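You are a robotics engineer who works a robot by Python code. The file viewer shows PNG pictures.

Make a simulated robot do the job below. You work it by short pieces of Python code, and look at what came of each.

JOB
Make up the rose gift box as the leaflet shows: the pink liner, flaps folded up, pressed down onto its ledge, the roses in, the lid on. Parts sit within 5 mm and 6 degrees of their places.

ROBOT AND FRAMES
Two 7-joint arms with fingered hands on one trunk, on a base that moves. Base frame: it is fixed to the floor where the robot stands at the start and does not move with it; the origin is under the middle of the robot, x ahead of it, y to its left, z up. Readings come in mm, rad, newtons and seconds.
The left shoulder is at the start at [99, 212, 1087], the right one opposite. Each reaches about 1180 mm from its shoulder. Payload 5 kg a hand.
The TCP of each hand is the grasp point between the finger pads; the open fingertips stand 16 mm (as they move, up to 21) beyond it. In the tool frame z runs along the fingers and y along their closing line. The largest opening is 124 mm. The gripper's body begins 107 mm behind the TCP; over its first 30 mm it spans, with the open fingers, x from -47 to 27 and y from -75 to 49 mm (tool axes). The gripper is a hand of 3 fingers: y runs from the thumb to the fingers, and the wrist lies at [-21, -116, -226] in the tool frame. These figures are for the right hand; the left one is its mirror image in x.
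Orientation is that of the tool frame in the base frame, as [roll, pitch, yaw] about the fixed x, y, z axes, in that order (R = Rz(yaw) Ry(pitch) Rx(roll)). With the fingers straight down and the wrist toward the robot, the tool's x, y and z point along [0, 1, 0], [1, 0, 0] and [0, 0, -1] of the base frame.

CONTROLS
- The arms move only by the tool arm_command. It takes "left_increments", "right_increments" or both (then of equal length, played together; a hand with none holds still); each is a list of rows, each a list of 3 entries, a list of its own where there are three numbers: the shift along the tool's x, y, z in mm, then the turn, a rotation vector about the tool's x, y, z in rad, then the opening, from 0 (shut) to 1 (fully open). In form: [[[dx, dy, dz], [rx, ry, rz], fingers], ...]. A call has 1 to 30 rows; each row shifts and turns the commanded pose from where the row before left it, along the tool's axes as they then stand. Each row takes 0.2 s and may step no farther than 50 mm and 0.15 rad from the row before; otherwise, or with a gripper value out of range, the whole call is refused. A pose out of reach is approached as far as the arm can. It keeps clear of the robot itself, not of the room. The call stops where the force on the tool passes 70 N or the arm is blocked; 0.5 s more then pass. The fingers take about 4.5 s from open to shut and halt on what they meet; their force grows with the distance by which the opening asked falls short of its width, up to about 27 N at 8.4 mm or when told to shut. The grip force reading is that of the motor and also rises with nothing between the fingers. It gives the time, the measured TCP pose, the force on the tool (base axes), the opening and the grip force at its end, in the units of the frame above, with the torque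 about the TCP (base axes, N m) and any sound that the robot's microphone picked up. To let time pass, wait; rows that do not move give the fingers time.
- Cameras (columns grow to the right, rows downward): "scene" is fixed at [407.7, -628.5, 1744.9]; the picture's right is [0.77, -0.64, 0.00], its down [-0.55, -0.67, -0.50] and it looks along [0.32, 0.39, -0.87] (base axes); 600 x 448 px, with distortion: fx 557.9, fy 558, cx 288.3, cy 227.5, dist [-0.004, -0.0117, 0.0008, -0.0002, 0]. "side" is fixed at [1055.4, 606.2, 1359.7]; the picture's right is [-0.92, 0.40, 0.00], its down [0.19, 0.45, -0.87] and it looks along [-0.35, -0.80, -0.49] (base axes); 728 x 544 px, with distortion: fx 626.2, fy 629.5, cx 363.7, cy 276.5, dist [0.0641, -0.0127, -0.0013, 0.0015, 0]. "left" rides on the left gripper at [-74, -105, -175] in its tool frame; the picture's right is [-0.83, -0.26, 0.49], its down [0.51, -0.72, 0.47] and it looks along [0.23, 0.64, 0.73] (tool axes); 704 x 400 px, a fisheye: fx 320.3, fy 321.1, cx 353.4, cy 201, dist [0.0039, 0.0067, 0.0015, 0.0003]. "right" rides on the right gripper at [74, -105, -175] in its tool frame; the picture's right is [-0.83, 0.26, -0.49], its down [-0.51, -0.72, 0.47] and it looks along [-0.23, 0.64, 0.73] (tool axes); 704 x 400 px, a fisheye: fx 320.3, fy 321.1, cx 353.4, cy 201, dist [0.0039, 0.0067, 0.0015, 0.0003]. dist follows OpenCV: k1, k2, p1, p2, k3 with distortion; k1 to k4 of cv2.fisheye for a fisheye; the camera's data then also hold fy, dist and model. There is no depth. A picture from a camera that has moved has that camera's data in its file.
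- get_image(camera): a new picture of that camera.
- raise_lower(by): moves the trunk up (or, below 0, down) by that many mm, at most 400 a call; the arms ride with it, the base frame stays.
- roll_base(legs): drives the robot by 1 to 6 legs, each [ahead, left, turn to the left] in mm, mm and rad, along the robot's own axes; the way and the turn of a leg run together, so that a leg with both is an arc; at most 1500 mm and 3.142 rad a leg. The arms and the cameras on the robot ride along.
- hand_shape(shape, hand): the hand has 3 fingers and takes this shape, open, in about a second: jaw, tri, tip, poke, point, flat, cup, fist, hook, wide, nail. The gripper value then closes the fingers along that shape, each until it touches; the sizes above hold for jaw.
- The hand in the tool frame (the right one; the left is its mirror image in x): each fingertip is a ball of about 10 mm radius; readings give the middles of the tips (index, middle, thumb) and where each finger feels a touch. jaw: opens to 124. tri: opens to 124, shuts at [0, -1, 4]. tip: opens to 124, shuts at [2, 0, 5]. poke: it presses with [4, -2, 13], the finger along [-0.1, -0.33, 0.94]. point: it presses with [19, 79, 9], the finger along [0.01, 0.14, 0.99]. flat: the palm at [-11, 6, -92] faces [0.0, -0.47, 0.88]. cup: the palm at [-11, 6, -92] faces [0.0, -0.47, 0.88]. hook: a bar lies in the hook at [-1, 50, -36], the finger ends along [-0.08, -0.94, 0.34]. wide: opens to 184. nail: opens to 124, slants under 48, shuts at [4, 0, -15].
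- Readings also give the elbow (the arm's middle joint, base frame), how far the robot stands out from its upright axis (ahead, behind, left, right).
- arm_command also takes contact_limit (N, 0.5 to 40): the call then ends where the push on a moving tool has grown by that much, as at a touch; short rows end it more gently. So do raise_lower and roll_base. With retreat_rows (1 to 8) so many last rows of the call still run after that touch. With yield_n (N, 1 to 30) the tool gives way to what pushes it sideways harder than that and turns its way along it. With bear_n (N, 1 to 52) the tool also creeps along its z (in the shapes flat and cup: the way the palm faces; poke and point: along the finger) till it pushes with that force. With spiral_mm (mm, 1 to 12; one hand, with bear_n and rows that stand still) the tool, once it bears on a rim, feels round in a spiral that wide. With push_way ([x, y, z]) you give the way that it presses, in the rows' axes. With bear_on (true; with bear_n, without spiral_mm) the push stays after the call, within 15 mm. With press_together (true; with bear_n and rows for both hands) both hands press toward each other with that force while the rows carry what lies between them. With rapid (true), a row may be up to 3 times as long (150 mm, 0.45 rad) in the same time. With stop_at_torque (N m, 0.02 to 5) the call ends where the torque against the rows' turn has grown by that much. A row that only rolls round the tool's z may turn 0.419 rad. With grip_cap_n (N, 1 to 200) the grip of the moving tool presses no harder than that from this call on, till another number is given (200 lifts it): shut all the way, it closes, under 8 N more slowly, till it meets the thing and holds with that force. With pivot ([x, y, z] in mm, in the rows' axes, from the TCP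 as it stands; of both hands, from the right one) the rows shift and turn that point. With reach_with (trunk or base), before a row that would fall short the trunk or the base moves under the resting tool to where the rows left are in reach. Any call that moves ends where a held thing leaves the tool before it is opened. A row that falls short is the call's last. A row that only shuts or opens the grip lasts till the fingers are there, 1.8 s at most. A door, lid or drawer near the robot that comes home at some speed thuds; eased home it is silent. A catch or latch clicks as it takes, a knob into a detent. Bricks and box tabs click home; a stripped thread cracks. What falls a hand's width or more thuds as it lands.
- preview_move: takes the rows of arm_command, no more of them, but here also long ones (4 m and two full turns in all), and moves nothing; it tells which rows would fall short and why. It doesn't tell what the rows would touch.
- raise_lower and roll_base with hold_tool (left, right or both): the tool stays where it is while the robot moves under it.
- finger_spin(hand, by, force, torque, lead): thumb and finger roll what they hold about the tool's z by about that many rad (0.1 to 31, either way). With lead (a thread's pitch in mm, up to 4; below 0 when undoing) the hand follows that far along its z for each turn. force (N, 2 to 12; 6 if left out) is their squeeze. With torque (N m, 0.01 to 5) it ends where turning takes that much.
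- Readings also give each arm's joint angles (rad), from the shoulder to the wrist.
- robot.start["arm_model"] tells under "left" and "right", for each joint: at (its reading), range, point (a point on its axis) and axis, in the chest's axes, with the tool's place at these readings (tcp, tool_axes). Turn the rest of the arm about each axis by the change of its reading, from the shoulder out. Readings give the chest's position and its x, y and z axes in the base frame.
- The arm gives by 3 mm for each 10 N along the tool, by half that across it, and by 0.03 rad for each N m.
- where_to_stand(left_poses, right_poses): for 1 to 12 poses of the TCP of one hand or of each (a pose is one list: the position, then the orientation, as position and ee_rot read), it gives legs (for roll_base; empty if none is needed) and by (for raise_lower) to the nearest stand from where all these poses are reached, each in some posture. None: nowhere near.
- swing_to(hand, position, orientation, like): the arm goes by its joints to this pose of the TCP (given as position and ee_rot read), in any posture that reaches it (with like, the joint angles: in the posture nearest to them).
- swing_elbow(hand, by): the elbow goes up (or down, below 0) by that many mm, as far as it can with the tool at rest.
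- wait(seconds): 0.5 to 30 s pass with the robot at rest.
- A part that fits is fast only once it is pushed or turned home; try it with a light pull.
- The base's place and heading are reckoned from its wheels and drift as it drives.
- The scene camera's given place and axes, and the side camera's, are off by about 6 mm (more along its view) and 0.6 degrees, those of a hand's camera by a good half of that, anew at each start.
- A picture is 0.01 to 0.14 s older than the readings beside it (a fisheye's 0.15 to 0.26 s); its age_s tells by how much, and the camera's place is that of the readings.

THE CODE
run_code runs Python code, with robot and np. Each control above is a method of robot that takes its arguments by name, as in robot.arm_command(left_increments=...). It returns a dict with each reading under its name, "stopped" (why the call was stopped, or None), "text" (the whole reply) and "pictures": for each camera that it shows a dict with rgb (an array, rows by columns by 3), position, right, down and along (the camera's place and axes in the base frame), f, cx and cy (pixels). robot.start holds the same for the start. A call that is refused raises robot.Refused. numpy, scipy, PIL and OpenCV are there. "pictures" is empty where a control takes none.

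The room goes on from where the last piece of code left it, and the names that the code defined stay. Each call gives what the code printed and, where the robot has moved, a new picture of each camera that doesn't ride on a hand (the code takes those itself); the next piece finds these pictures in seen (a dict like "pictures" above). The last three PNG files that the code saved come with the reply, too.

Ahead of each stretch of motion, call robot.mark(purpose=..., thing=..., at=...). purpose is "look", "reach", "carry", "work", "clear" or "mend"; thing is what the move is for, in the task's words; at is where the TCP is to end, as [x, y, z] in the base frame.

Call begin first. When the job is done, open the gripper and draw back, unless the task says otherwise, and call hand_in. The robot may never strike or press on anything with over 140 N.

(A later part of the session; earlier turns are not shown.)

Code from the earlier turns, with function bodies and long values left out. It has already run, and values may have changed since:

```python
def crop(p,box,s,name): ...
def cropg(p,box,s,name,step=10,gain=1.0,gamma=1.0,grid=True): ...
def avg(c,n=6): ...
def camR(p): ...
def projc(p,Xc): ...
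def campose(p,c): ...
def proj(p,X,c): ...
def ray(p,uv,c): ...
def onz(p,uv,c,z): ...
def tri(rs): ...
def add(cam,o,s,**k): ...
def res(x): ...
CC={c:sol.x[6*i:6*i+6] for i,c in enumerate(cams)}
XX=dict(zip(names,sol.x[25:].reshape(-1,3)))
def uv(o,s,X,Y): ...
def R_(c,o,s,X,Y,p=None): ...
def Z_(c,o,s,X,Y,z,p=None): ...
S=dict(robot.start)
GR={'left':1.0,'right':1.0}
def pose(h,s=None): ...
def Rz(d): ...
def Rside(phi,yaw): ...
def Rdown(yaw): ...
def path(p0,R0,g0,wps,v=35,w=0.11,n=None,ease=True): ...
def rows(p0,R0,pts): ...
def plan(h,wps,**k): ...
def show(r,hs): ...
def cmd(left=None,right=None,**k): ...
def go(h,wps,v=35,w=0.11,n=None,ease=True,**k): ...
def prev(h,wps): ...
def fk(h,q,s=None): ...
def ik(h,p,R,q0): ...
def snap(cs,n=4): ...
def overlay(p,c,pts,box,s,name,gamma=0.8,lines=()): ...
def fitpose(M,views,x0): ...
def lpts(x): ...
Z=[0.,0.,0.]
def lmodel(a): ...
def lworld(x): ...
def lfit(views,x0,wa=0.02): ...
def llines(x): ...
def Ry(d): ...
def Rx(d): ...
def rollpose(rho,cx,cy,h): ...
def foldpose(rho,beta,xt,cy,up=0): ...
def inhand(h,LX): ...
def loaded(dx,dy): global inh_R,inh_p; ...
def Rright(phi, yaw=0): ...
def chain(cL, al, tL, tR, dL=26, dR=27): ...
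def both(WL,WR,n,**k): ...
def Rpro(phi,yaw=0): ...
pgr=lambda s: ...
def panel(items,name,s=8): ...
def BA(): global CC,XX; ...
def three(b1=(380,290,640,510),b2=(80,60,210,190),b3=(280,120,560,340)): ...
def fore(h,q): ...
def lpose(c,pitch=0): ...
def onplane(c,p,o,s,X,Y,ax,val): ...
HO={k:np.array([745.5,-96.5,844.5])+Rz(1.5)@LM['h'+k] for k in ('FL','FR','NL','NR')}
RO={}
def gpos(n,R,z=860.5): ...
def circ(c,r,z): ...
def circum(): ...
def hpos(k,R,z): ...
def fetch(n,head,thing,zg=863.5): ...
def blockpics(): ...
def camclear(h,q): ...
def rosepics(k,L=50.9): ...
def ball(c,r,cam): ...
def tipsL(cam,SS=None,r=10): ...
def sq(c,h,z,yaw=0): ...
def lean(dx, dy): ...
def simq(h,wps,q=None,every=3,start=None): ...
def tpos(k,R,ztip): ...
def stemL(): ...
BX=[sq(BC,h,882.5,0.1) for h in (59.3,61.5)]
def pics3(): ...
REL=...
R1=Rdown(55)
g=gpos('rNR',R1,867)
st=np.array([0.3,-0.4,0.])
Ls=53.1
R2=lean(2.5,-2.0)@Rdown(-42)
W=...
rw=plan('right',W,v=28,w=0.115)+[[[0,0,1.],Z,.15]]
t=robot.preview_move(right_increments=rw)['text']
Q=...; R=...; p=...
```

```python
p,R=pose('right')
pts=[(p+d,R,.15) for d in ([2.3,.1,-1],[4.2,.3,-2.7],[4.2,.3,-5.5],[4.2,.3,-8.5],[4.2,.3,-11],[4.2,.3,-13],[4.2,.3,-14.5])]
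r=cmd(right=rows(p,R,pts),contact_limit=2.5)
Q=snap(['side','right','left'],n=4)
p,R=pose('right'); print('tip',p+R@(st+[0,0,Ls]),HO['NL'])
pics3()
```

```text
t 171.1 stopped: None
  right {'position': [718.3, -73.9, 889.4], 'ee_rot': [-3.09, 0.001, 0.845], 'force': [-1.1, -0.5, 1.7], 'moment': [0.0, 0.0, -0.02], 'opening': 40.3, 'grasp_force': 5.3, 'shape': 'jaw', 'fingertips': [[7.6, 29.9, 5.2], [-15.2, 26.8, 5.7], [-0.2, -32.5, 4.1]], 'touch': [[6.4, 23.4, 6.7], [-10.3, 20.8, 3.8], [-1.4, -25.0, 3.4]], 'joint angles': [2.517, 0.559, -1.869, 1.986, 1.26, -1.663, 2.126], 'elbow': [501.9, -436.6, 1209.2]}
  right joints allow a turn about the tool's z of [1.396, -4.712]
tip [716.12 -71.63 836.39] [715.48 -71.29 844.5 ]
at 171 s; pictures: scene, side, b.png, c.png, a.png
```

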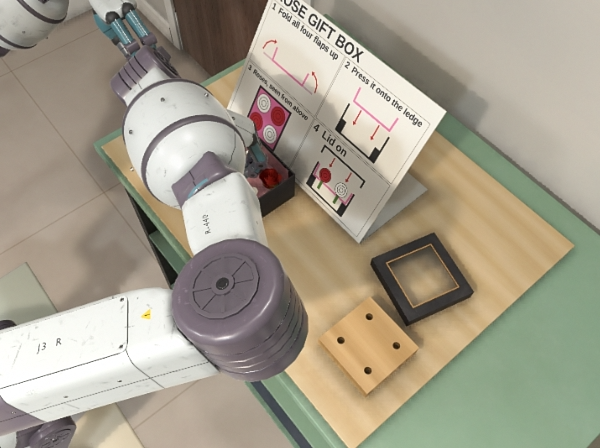

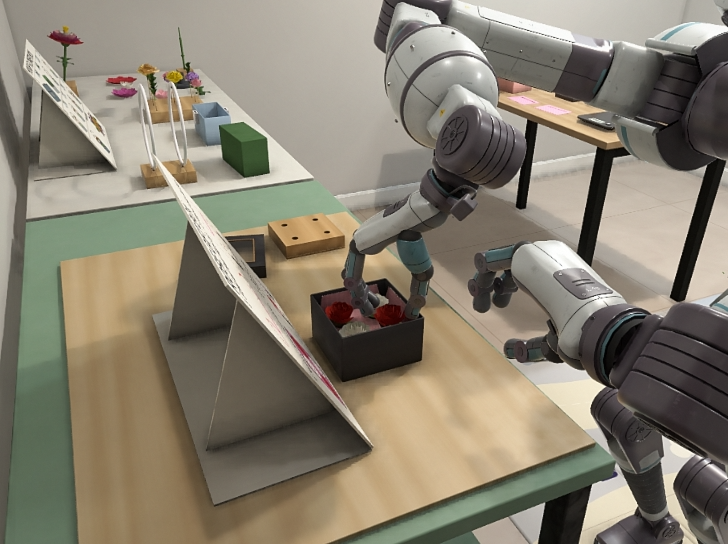

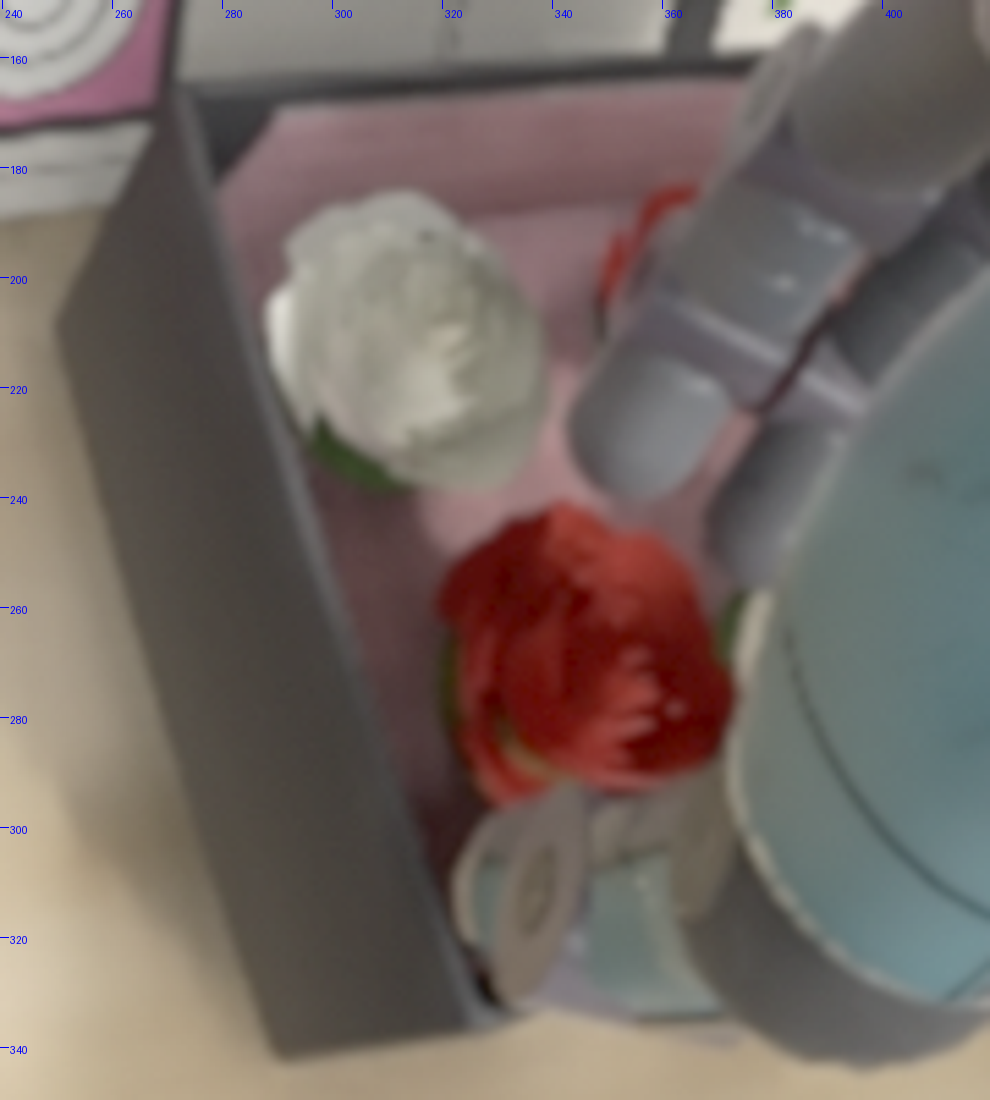

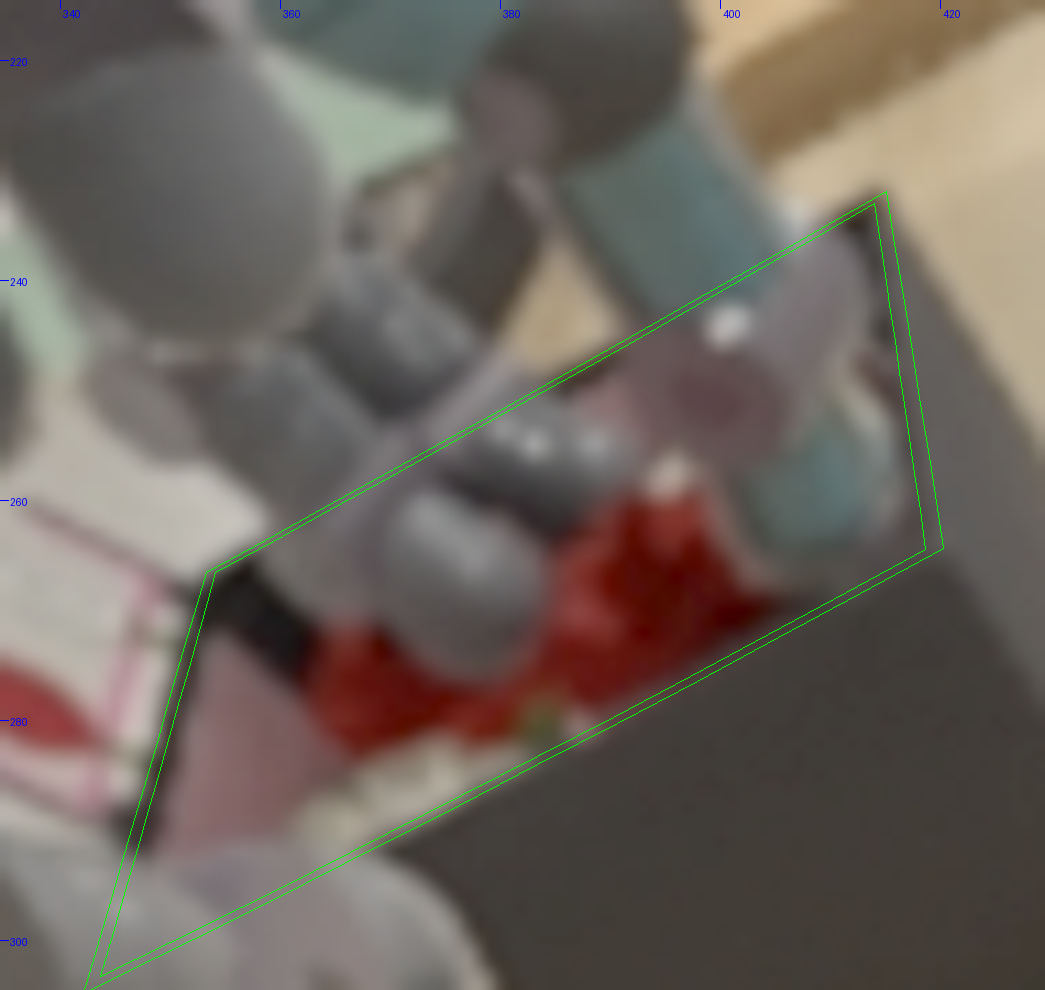

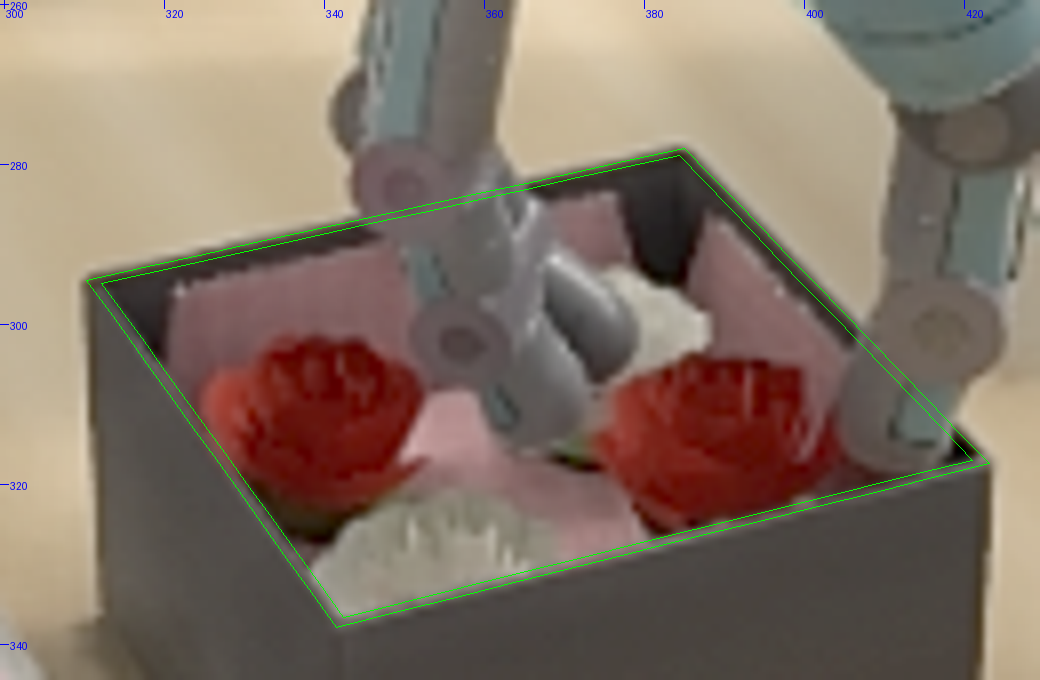

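```python
p,R=pose('right')
robot.mark(purpose='clear',thing='red rose',at=[float(x) for x in p+R@np.array([0,1,-33])])
r=cmd(right=REL)
Q=snap(['side','scene','right','left'],n=4); pics3()
```

```text
t 173.7 stopped: None
  right {'position': [719.0, -75.5, 920.3], 'ee_rot': [-3.087, 0.0, 0.845], 'force': [-0.9, -0.8, -0.2], 'moment': [-0.02, -0.01, 0.01], 'opening': 51.0, 'grasp_force': 0.1, 'shape': 'jaw', 'fingertips': [[8.6, 35.0, 4.9], [-15.1, 35.8, 5.0], [0.1, -36.8, 3.6]], 'joint angles': [2.56, 0.565, -1.85, 1.979, 1.304, -1.681, 2.096], 'elbow': [498.7, -440.5, 1226.5]}
  right joints allow a turn about the tool's z of [1.571, -4.712]
at 174 s; pictures: scene, side, b.png, c.png, a.png
```

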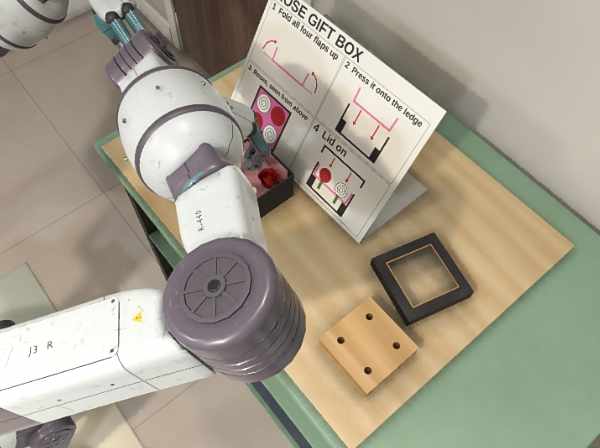

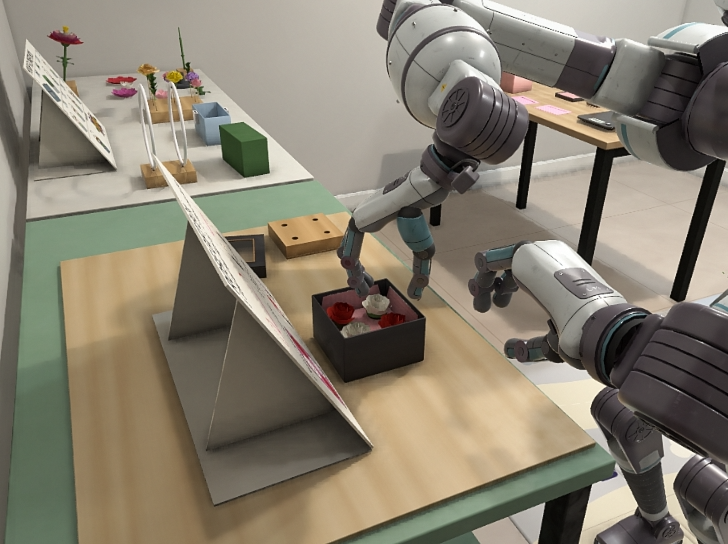

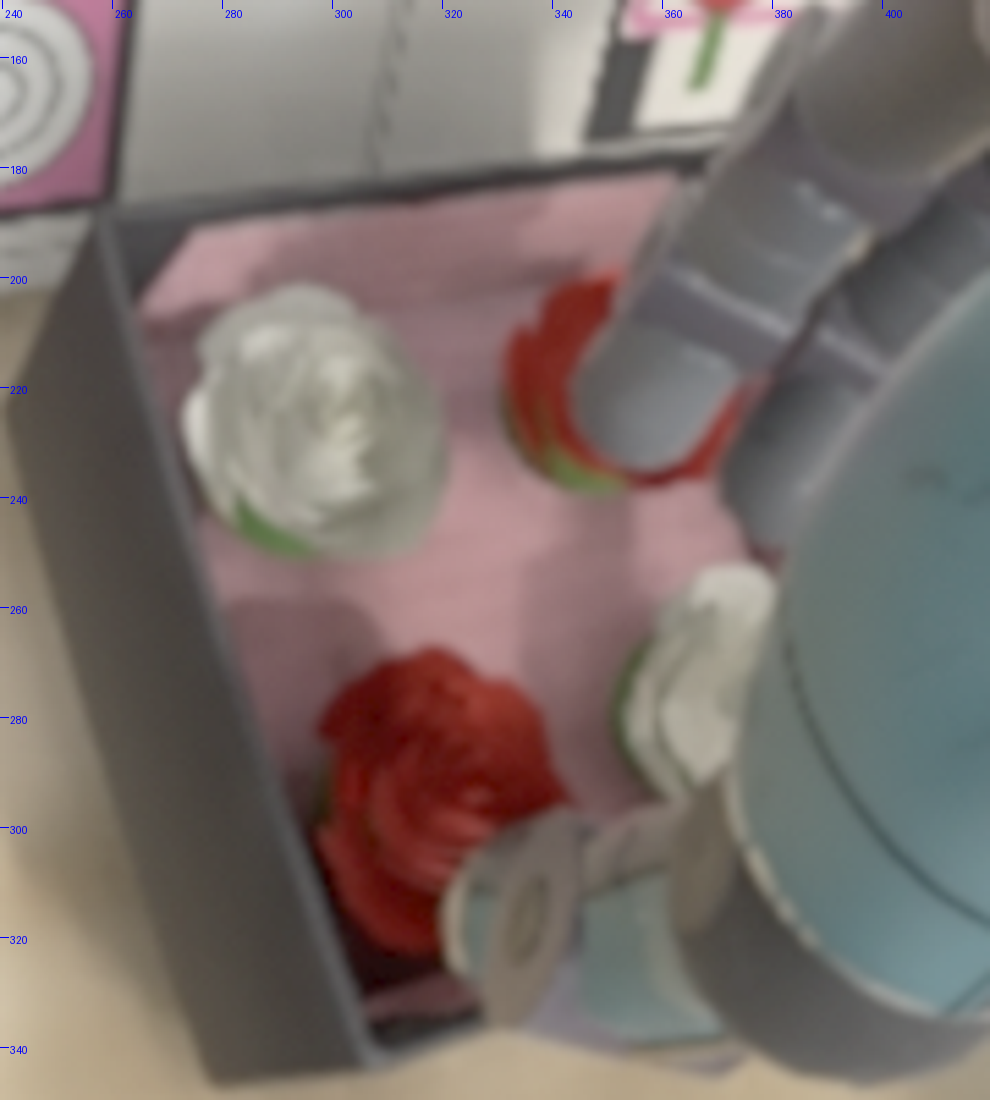

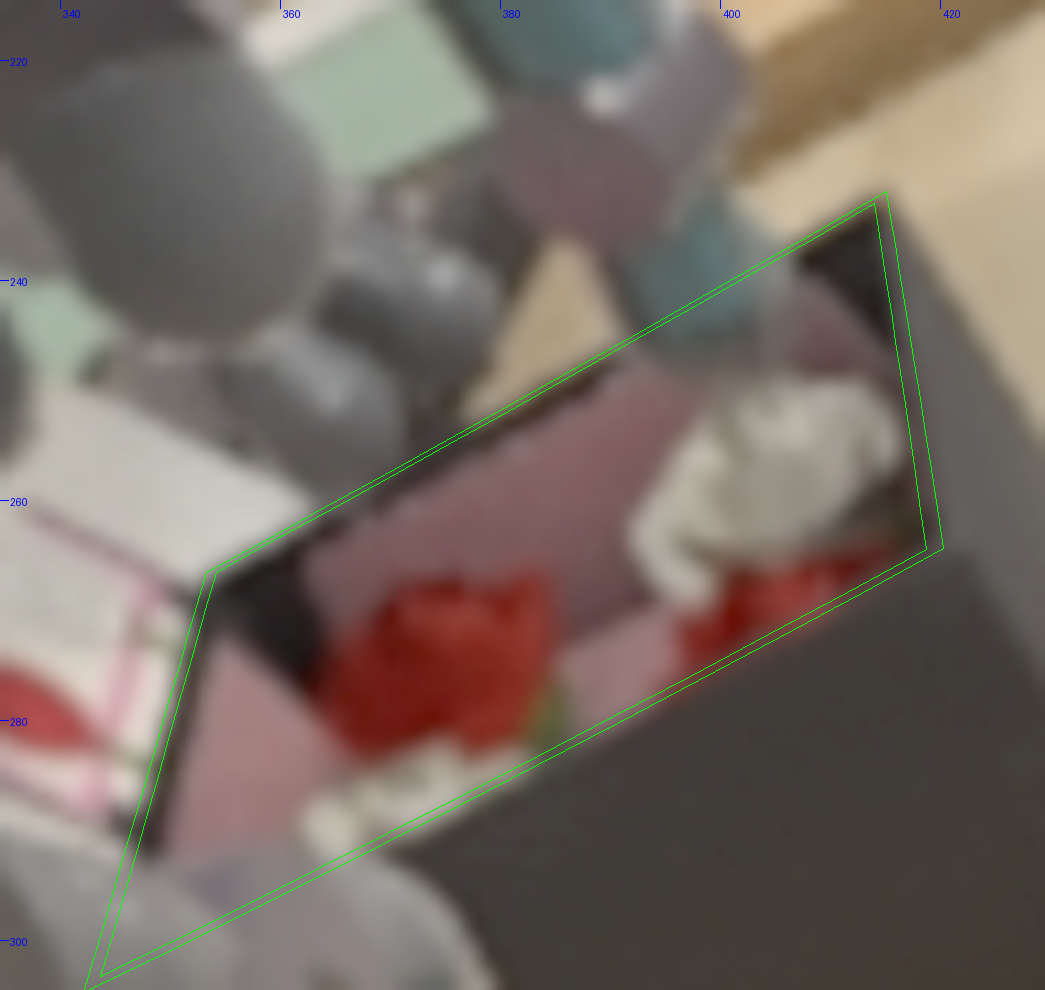

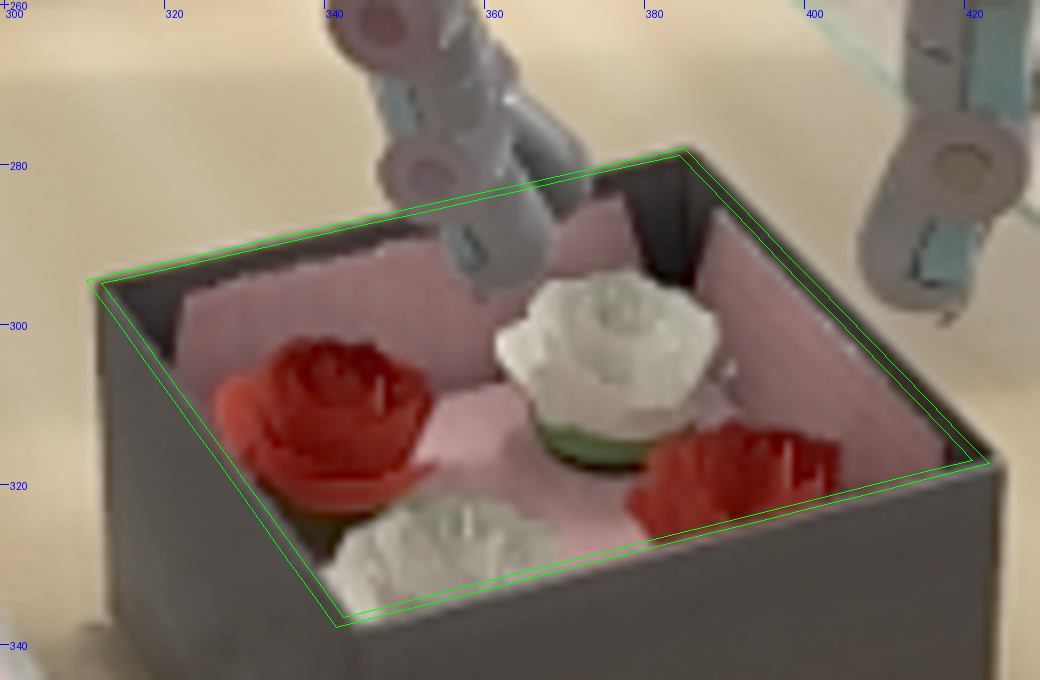

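```python
Q=snap(['side','scene'],n=10)
LC=np.array([867.1,-447.1,833.]); LY=-14.4
LL=[sq(LC,66,833,LY),sq(LC,66,809.7,LY)]
cropg(Q['scene'],(350,220,485,355),8,'a.png',gamma=0.6,grid=False)
cropg(Q['side'],(215,205,350,290),8,'b.png',gamma=0.6,grid=False)
overlay(Q['scene'],CC['scene'],[],(310,220,485,400),6,'c.png',gamma=0.6,lines=LL)
print({k:np.round(v,1) for k,v in XX.items()})
```

```text
{'hNR': array([690.4,  97.3, 810.7]), 'hFR': array([746.2, 101.4, 810.9]), 'hNL': array([686.5, 153.3, 810.6]), 'hFL': array([742.2, 157.7, 811. ]), 'fRN': array([677.8,  34.4, 810.3]), 'fRF': array([767.3,  41.2, 810.6]), 'fNR': array([630.5,  75.1, 810.3]), 'fNL': array([624. , 165.5, 810.5]), 'fLN': array([664.8, 213.3, 810.7]), 'fLF': array([755.1, 220.3, 811. ]), 'fFR': array([808.8,  89.1, 810.5]), 'fFL': array([802. , 179.2, 810.8]), 'leafBL': array([819.5,  97. , 814.7]), 'btFL': array([805.1, -33.6, 883. ]), 'btFR': array([ 807.8, -156.8,  882.3]), 'btNR': array([ 684.5, -160.2,  882.6]), 'btNL': array([681.9, -36.3, 882. ]), 'bbNL': array([682.3, -36.2, 809.3]), 'bbNR': array([ 684.4, -159.1,  810. ]), 'bbFR': array([ 808.5, -156.2,  809.9]), 'ledFL': array([789.3, -49.7, 842.7]), 'ltNL': array([ 818.9, -367.7,  833.6]), 'ltFL': array([ 948.5, -399. ,  832.1]), 'ltFR': array([ 915.5, -527.3,  832.6]), 'ltNR': array([ 785.4, -494.4,  834. ]), 'lbNR': array([ 788. , -495.8,  810.3]), 'lbNL': array([ 819.8, -366.7,  809.8]), 'gNL': array([ 833. , -389.9,  833.9]), 'gFL': array([ 923.8, -413. ,  834.7]), 'gFR': array([ 900.4, -505.1,  835.3]), 'gNR': array([ 809.6, -482.3,  834.2]), 'ktNL': array([ 644. , -422.5,  835.9]), 'ktFL': array([ 763.3, -420.1,  837.3]), 'ktFR': array([ 764.6, -538.5,  836. ]), 'ktNR': array([ 646.2, -539.7,  833.7]), 'leafBR': array([ 830.9, -322.7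,  812.3]), 'kbNL': array([ 644.8, -422.7,  809.8]), 'brdNR': array([ 573.1, -588.4,  809.4]), 'brdFR': array([1149.9, -580.5,  809.7]), 'tLi': array([718.6, 108.3, 871.8]), 'tLm': array([742.9, 109.3, 871.2]), 'hNR2': array([703.8,  20. , 810.8]), 'hFR2': array([759.5,  21.4, 810.6]), 'hNL2': array([702.3,  75.3, 810.8]), 'uRN2': array([687.7, -32.9, 834.7]), 'fNR2': array([643. ,  -0.1, 810.7]), 'fNL2': array([640.6,  90.6, 810.5]), 'uLN2': array([684. , 127.9, 833. ]), 'hFL2': array([758.2,  77.2, 810.7]), 'uRF2': array([778.9, -30.1, 833.7]), 'tRt': array([ 736.3, -188.1, 1040.7]), 'tRi': array([ 727.6, -156.1, 1090.7]), 'tRi2': array([733.4, -68.2, 901. ]), 'qNL3': array([716.6, -69.2, 880.3]), 'uNL3': array([664.9, -53. , 903. ]), 'uNR3': array([ 666.4, -143.3,  903. ]), 'uFR3': array([ 826.1, -140. ,  903.3]), 'tRt2': array([ 743.2, -125.4,  901.2]), 'tRi3': array([735.6, -83.2, 855.4])}
at 174 s; pictures: a.png, b.png, c.png
```

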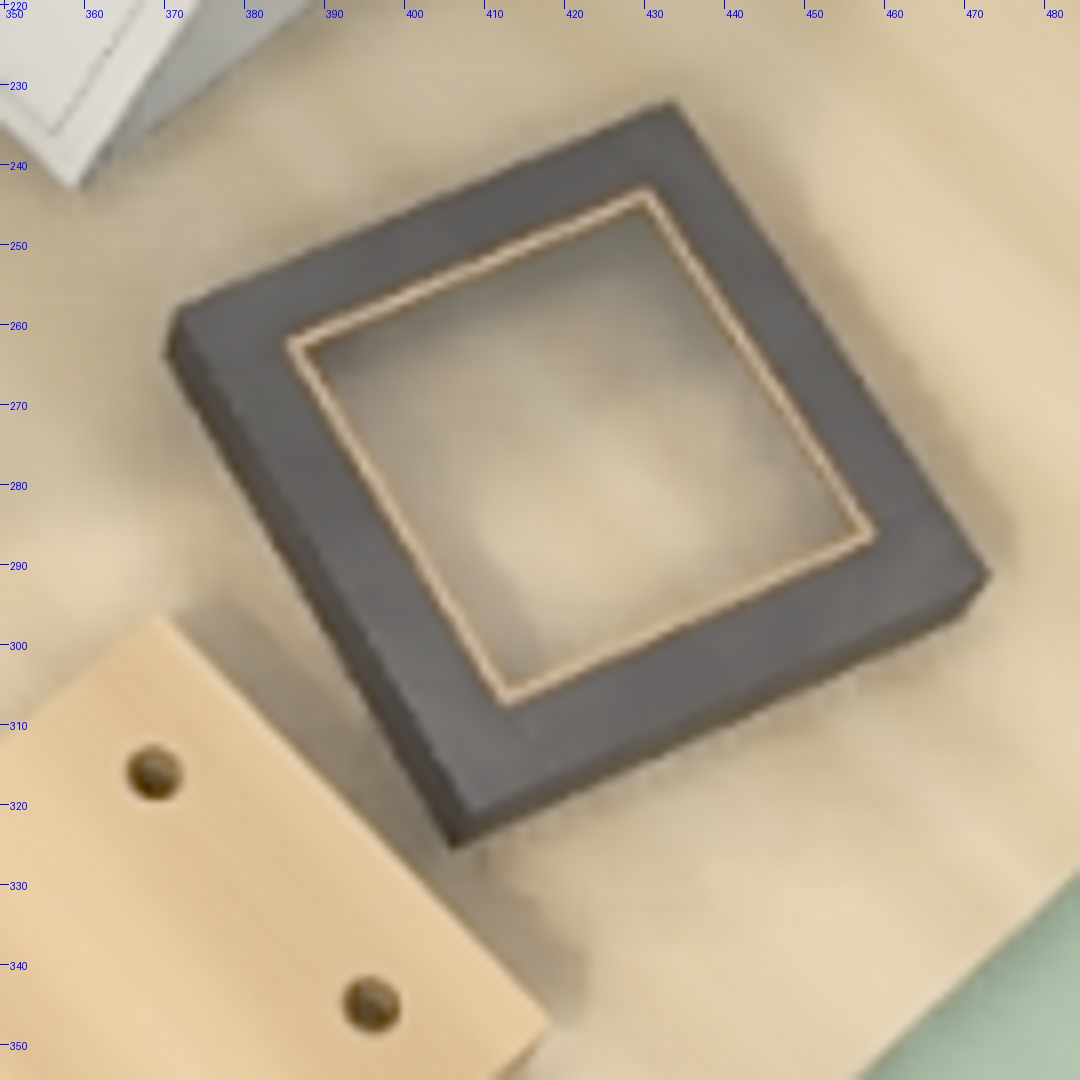

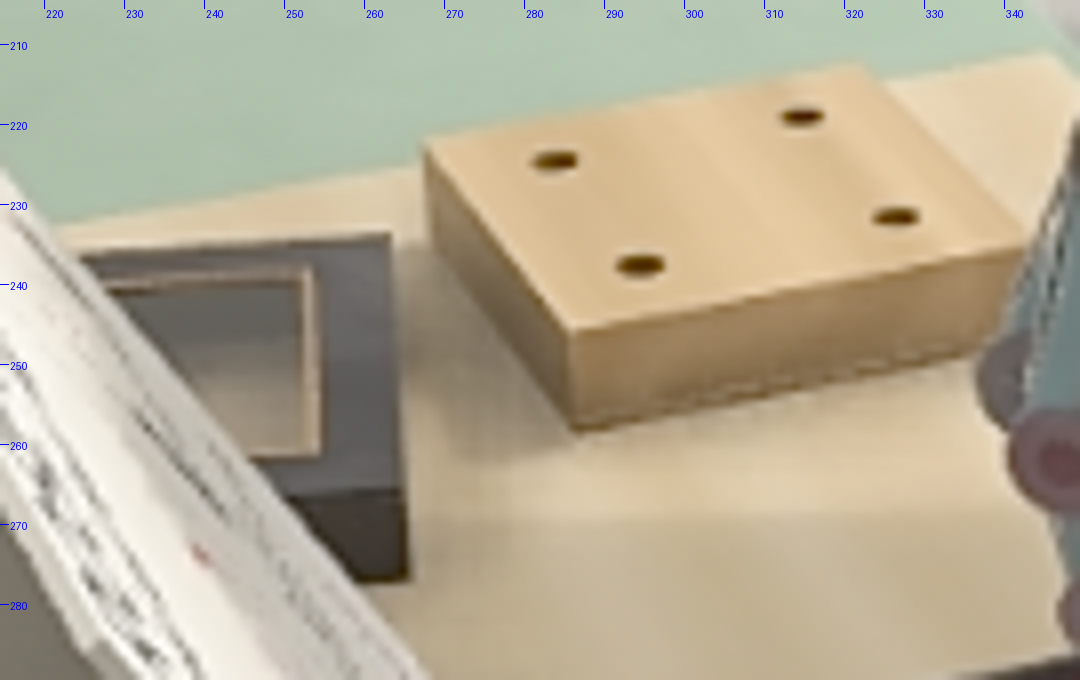

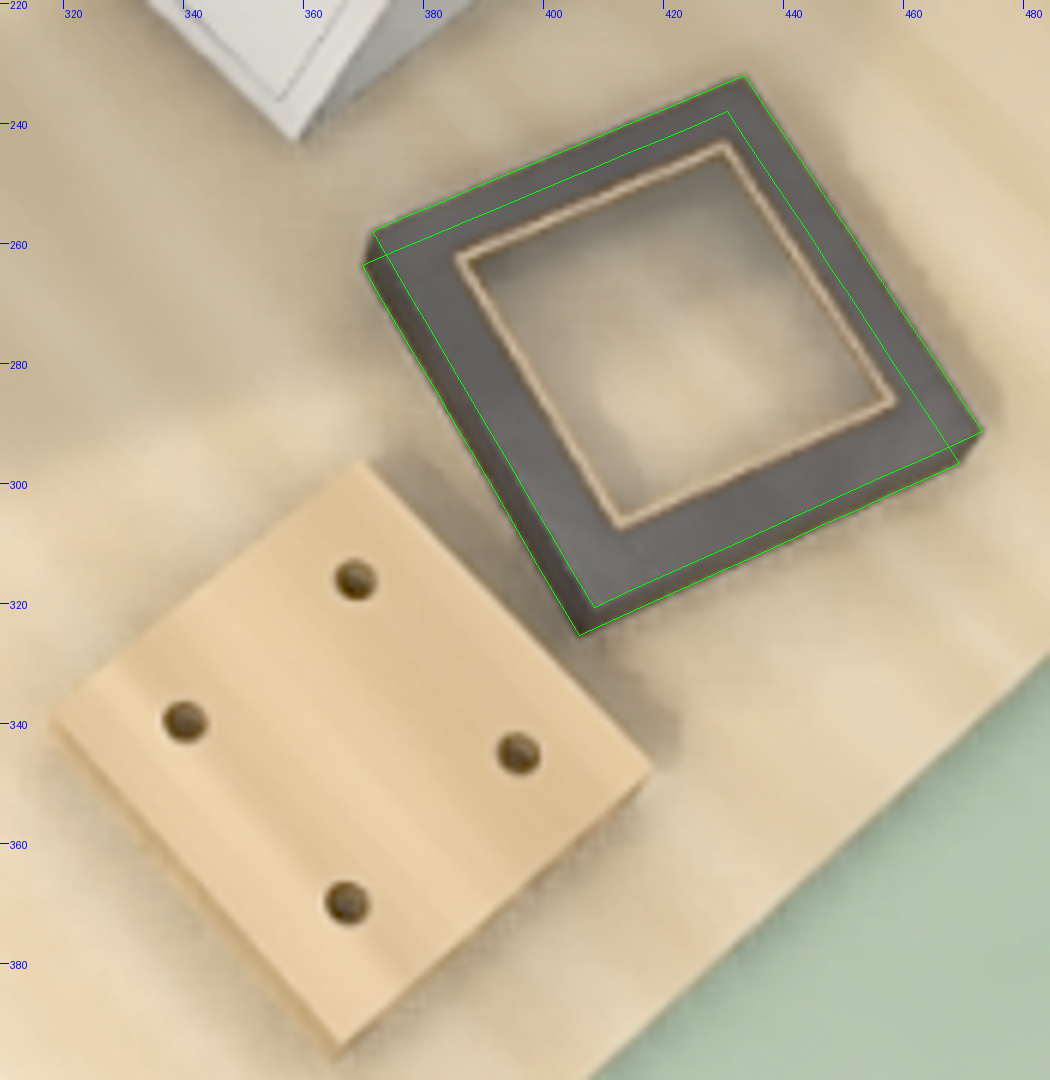

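```python
R1=Rdown(LY); gl=np.r_[LC[:2],825.]+R1@np.array([2.,0,0])
robot.mark(purpose='reach',thing='lid',at=[float(x) for x in gl])
r=robot.hand_shape(shape='wide',hand='right'); S.update(r); GR['right']=1.0; show(r,['right'])
W=[(np.array([735,-290,935.]),Rdown(-26),.92),(gl+[-25,8,68],R1,.84),(gl+[0,0,36],R1,.82)]
rw=plan('right',W,v=30)
t=robot.preview_move(right_increments=rw)['text']; print(t)
if 'every row' in t:
    r=cmd(right=rw)
    Q=snap(['side','scene','right','left'],n=8)
    overlay(Q['right'],CC['right'],[],(150,60,600,400),2.5,'b.png',gamma=0.6,lines=LL+tipsL(Q['right']))
    cropg(Q['scene'],(195,125,305,235),9,'c.png',gamma=0.6,grid=False)
    cropg(Q['side'],(300,270,435,390),8,'a.png',gamma=0.6,grid=False)
```

```text
t 174.6 stopped: None
  right {'position': [719.1, -75.4, 920.5], 'ee_rot': [-3.091, 0.001, 0.845], 'force': [0.3, 0.7, -1.0], 'moment': [0.01, -0.01, 0.03], 'opening': 176.3, 'grasp_force': 0.0, 'shape': 'wide', 'fingertips': [[8.4, 100.3, -17.6], [-15.8, 99.1, -15.3], [-1.5, -101.9, -18.3]], 'joint angles': [2.56, 0.565, -1.85, 1.979, 1.304, -1.681, 2.096], 'elbow': [498.7, -440.5, 1226.5]}
every row is in reach
right fingertips at the last pose, as now bent (base frame): [[968.0, -463.0, 882.0], [962.0, -486.0, 881.0], [770.0, -419.0, 881.0]]
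t 179.1 stopped: None
  right {'position': [866.9, -446.4, 862.8], 'ee_rot': [-3.139, -0.001, 1.318], 'force': [0.4, 0.0, 0.5], 'moment': [0.02, 0.0, -0.01], 'opening': 150.9, 'grasp_force': 0.1, 'shape': 'wide', 'fingertips': [[7.8, 84.0, -3.6], [-15.5, 85.0, -3.9], [0.0, -83.9, -5.2]], 'joint angles': [2.478, 1.072, -1.958, 1.607, 1.187, -0.991, 0.946], 'elbow': [351.2, -614.9, 1148.2]}
  right joints allow a turn about the tool's z of [2.793, -2.618]
at 179 s; pictures: scene, side, b.png, c.png, a.png
```

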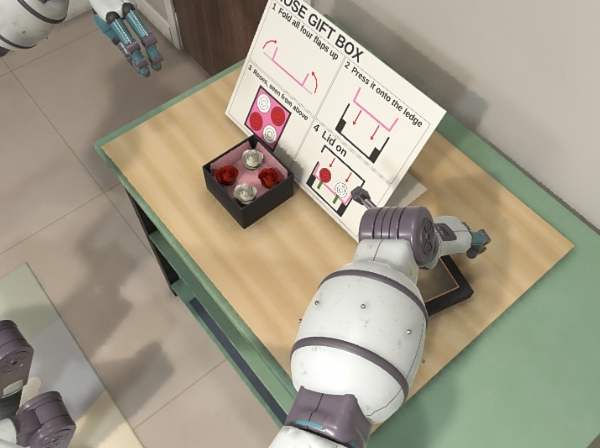

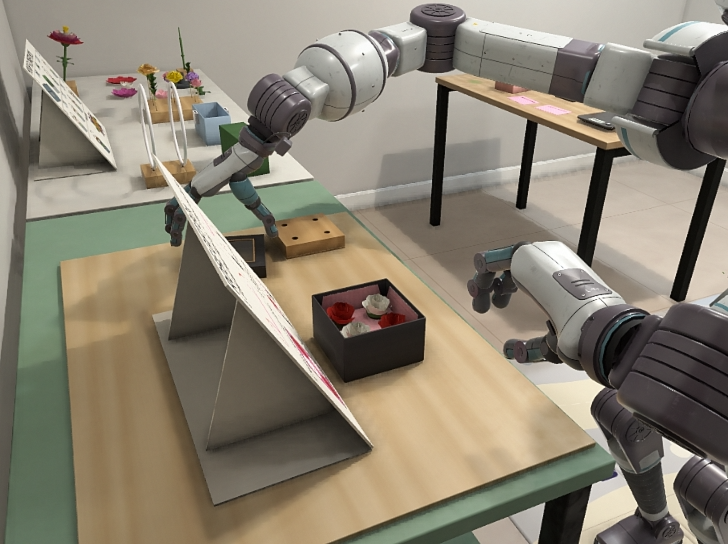

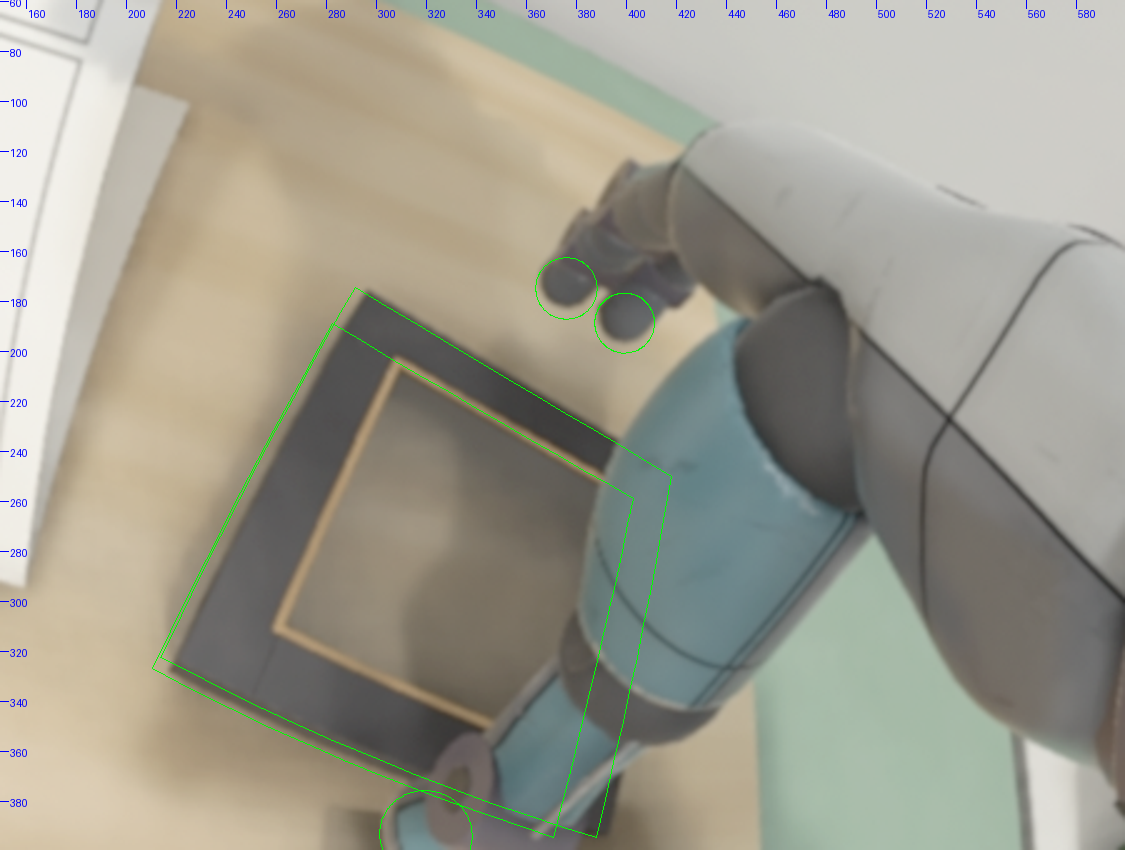

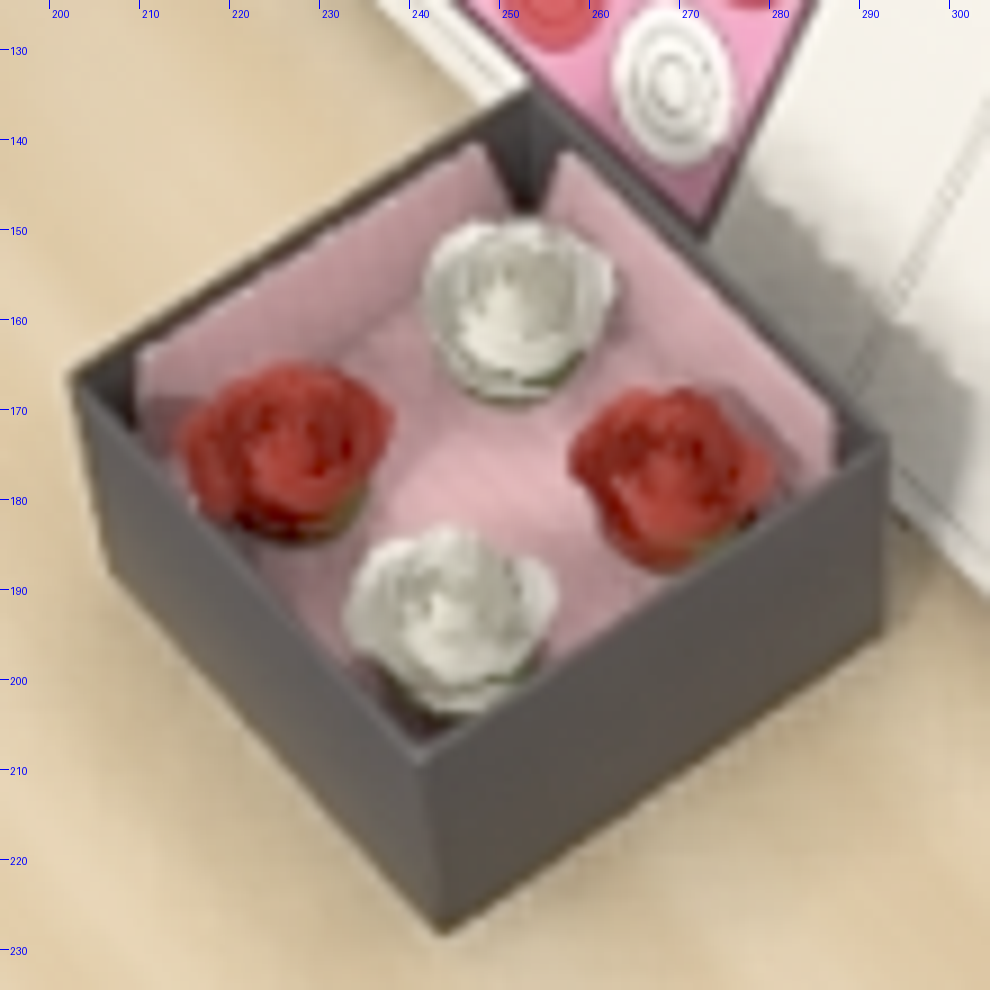

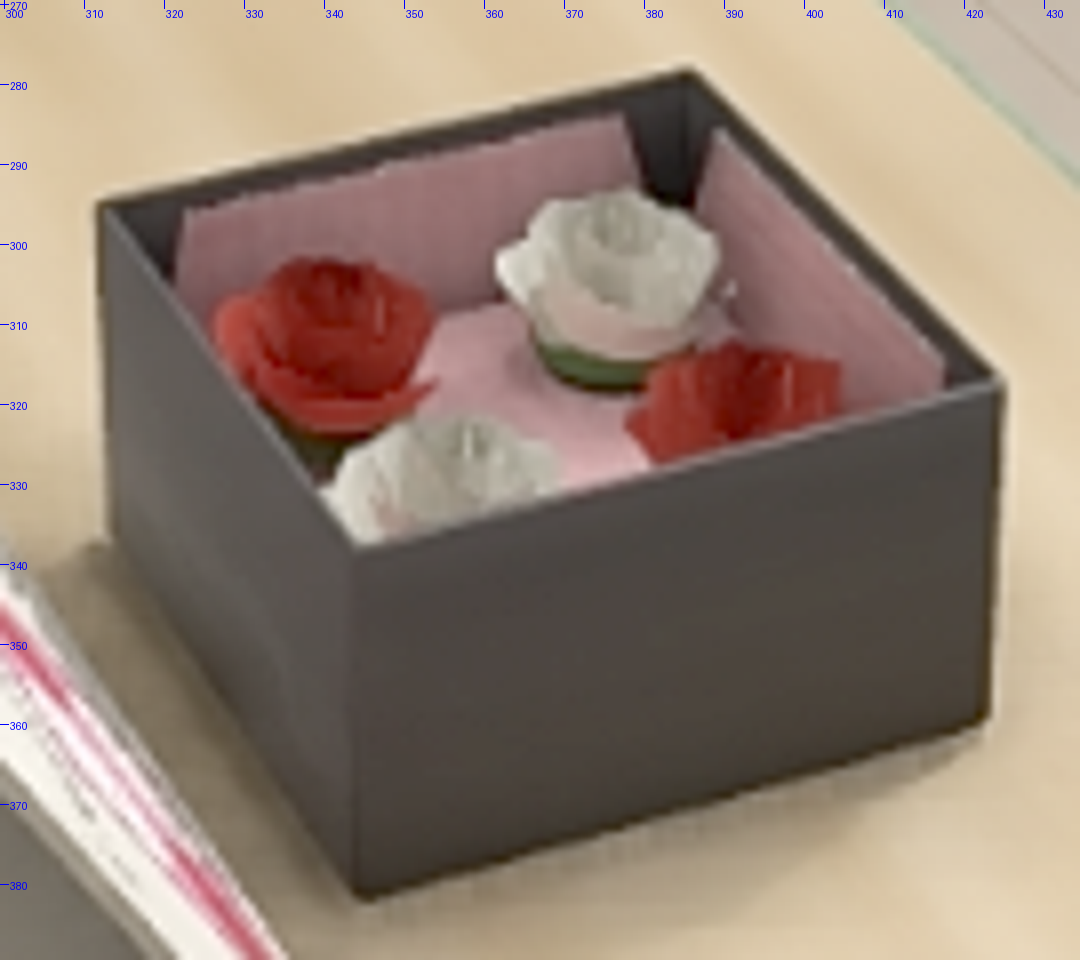

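```python
QB=Q
h=61.5
MB={k:np.array([a*h,b*h,z]) for k0,(a,b) in dict(FL=(1,1),FR=(1,-1),NR=(-1,-1),NL=(-1,1)).items() for k,z in (('t'+k0,0),('b'+k0,-72.8))}
vs=[('scene',Q['scene'],(195,125),9,dict(tNL=(67,374),tNR=(418,763),tFR=(892,437),tFL=(533,84),bNL=(108,570),bNR=(443,938),bFR=(884,634))),
    ('side',Q['side'],(300,270),8,dict(tFR=(95,203),tNR=(692,64),tNL=(1005,381),tFL=(357,550),bFR=(108,536),bFL=(362,903),bNL=(988,718)))]
xb=fitpose(MB,vs,[742,-98,882.5,0,0,0])
for v in vs:
    print(v[0],np.mean([Z_(v[0],v[2],v[3],*v[4][k],882.5,p=v[1]) for k in ('tNL','tNR','tFR','tFL')],axis=0))
BC=np.r_[xb[:2],882.5]; BY=xb[5]; BX=[sq(BC,h,882.5,BY) for h in (59.3,61.5)]
for k,(a,b) in dict(FL=(1,1),FR=(1,-1),NR=(-1,-1),NL=(-1,1)).items(): HO[k]=np.r_[BC[:2],844.5]+Rz(BY)@np.array([28*a,28*b,0])
RL=[circ(HO[k],rr,z) for k in HO for rr,z in ((21,865),(10,876))]
overlay(Q['scene'],CC['scene'],[],(195,125,305,235),9,'c.png',gamma=0.6,lines=RL+BX)
overlay(Q['side'],CC['side'],[],(300,270,435,350),8,'a.png',gamma=0.6,lines=RL+BX)
overlay(Q['side'],CC['side'],[],(150,140,300,285),7,'b.png',gamma=0.6,lines=tipsL(Q['side']))
```

```text
fit [741.9  -97.85 882.5    0.06   0.15   0.87] rms 0.27484014073398944
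scene [742.15 -98.   882.5 ]
side [741.51 -98.12 882.5 ]
at 179 s; pictures: c.png, a.png, b.png
```

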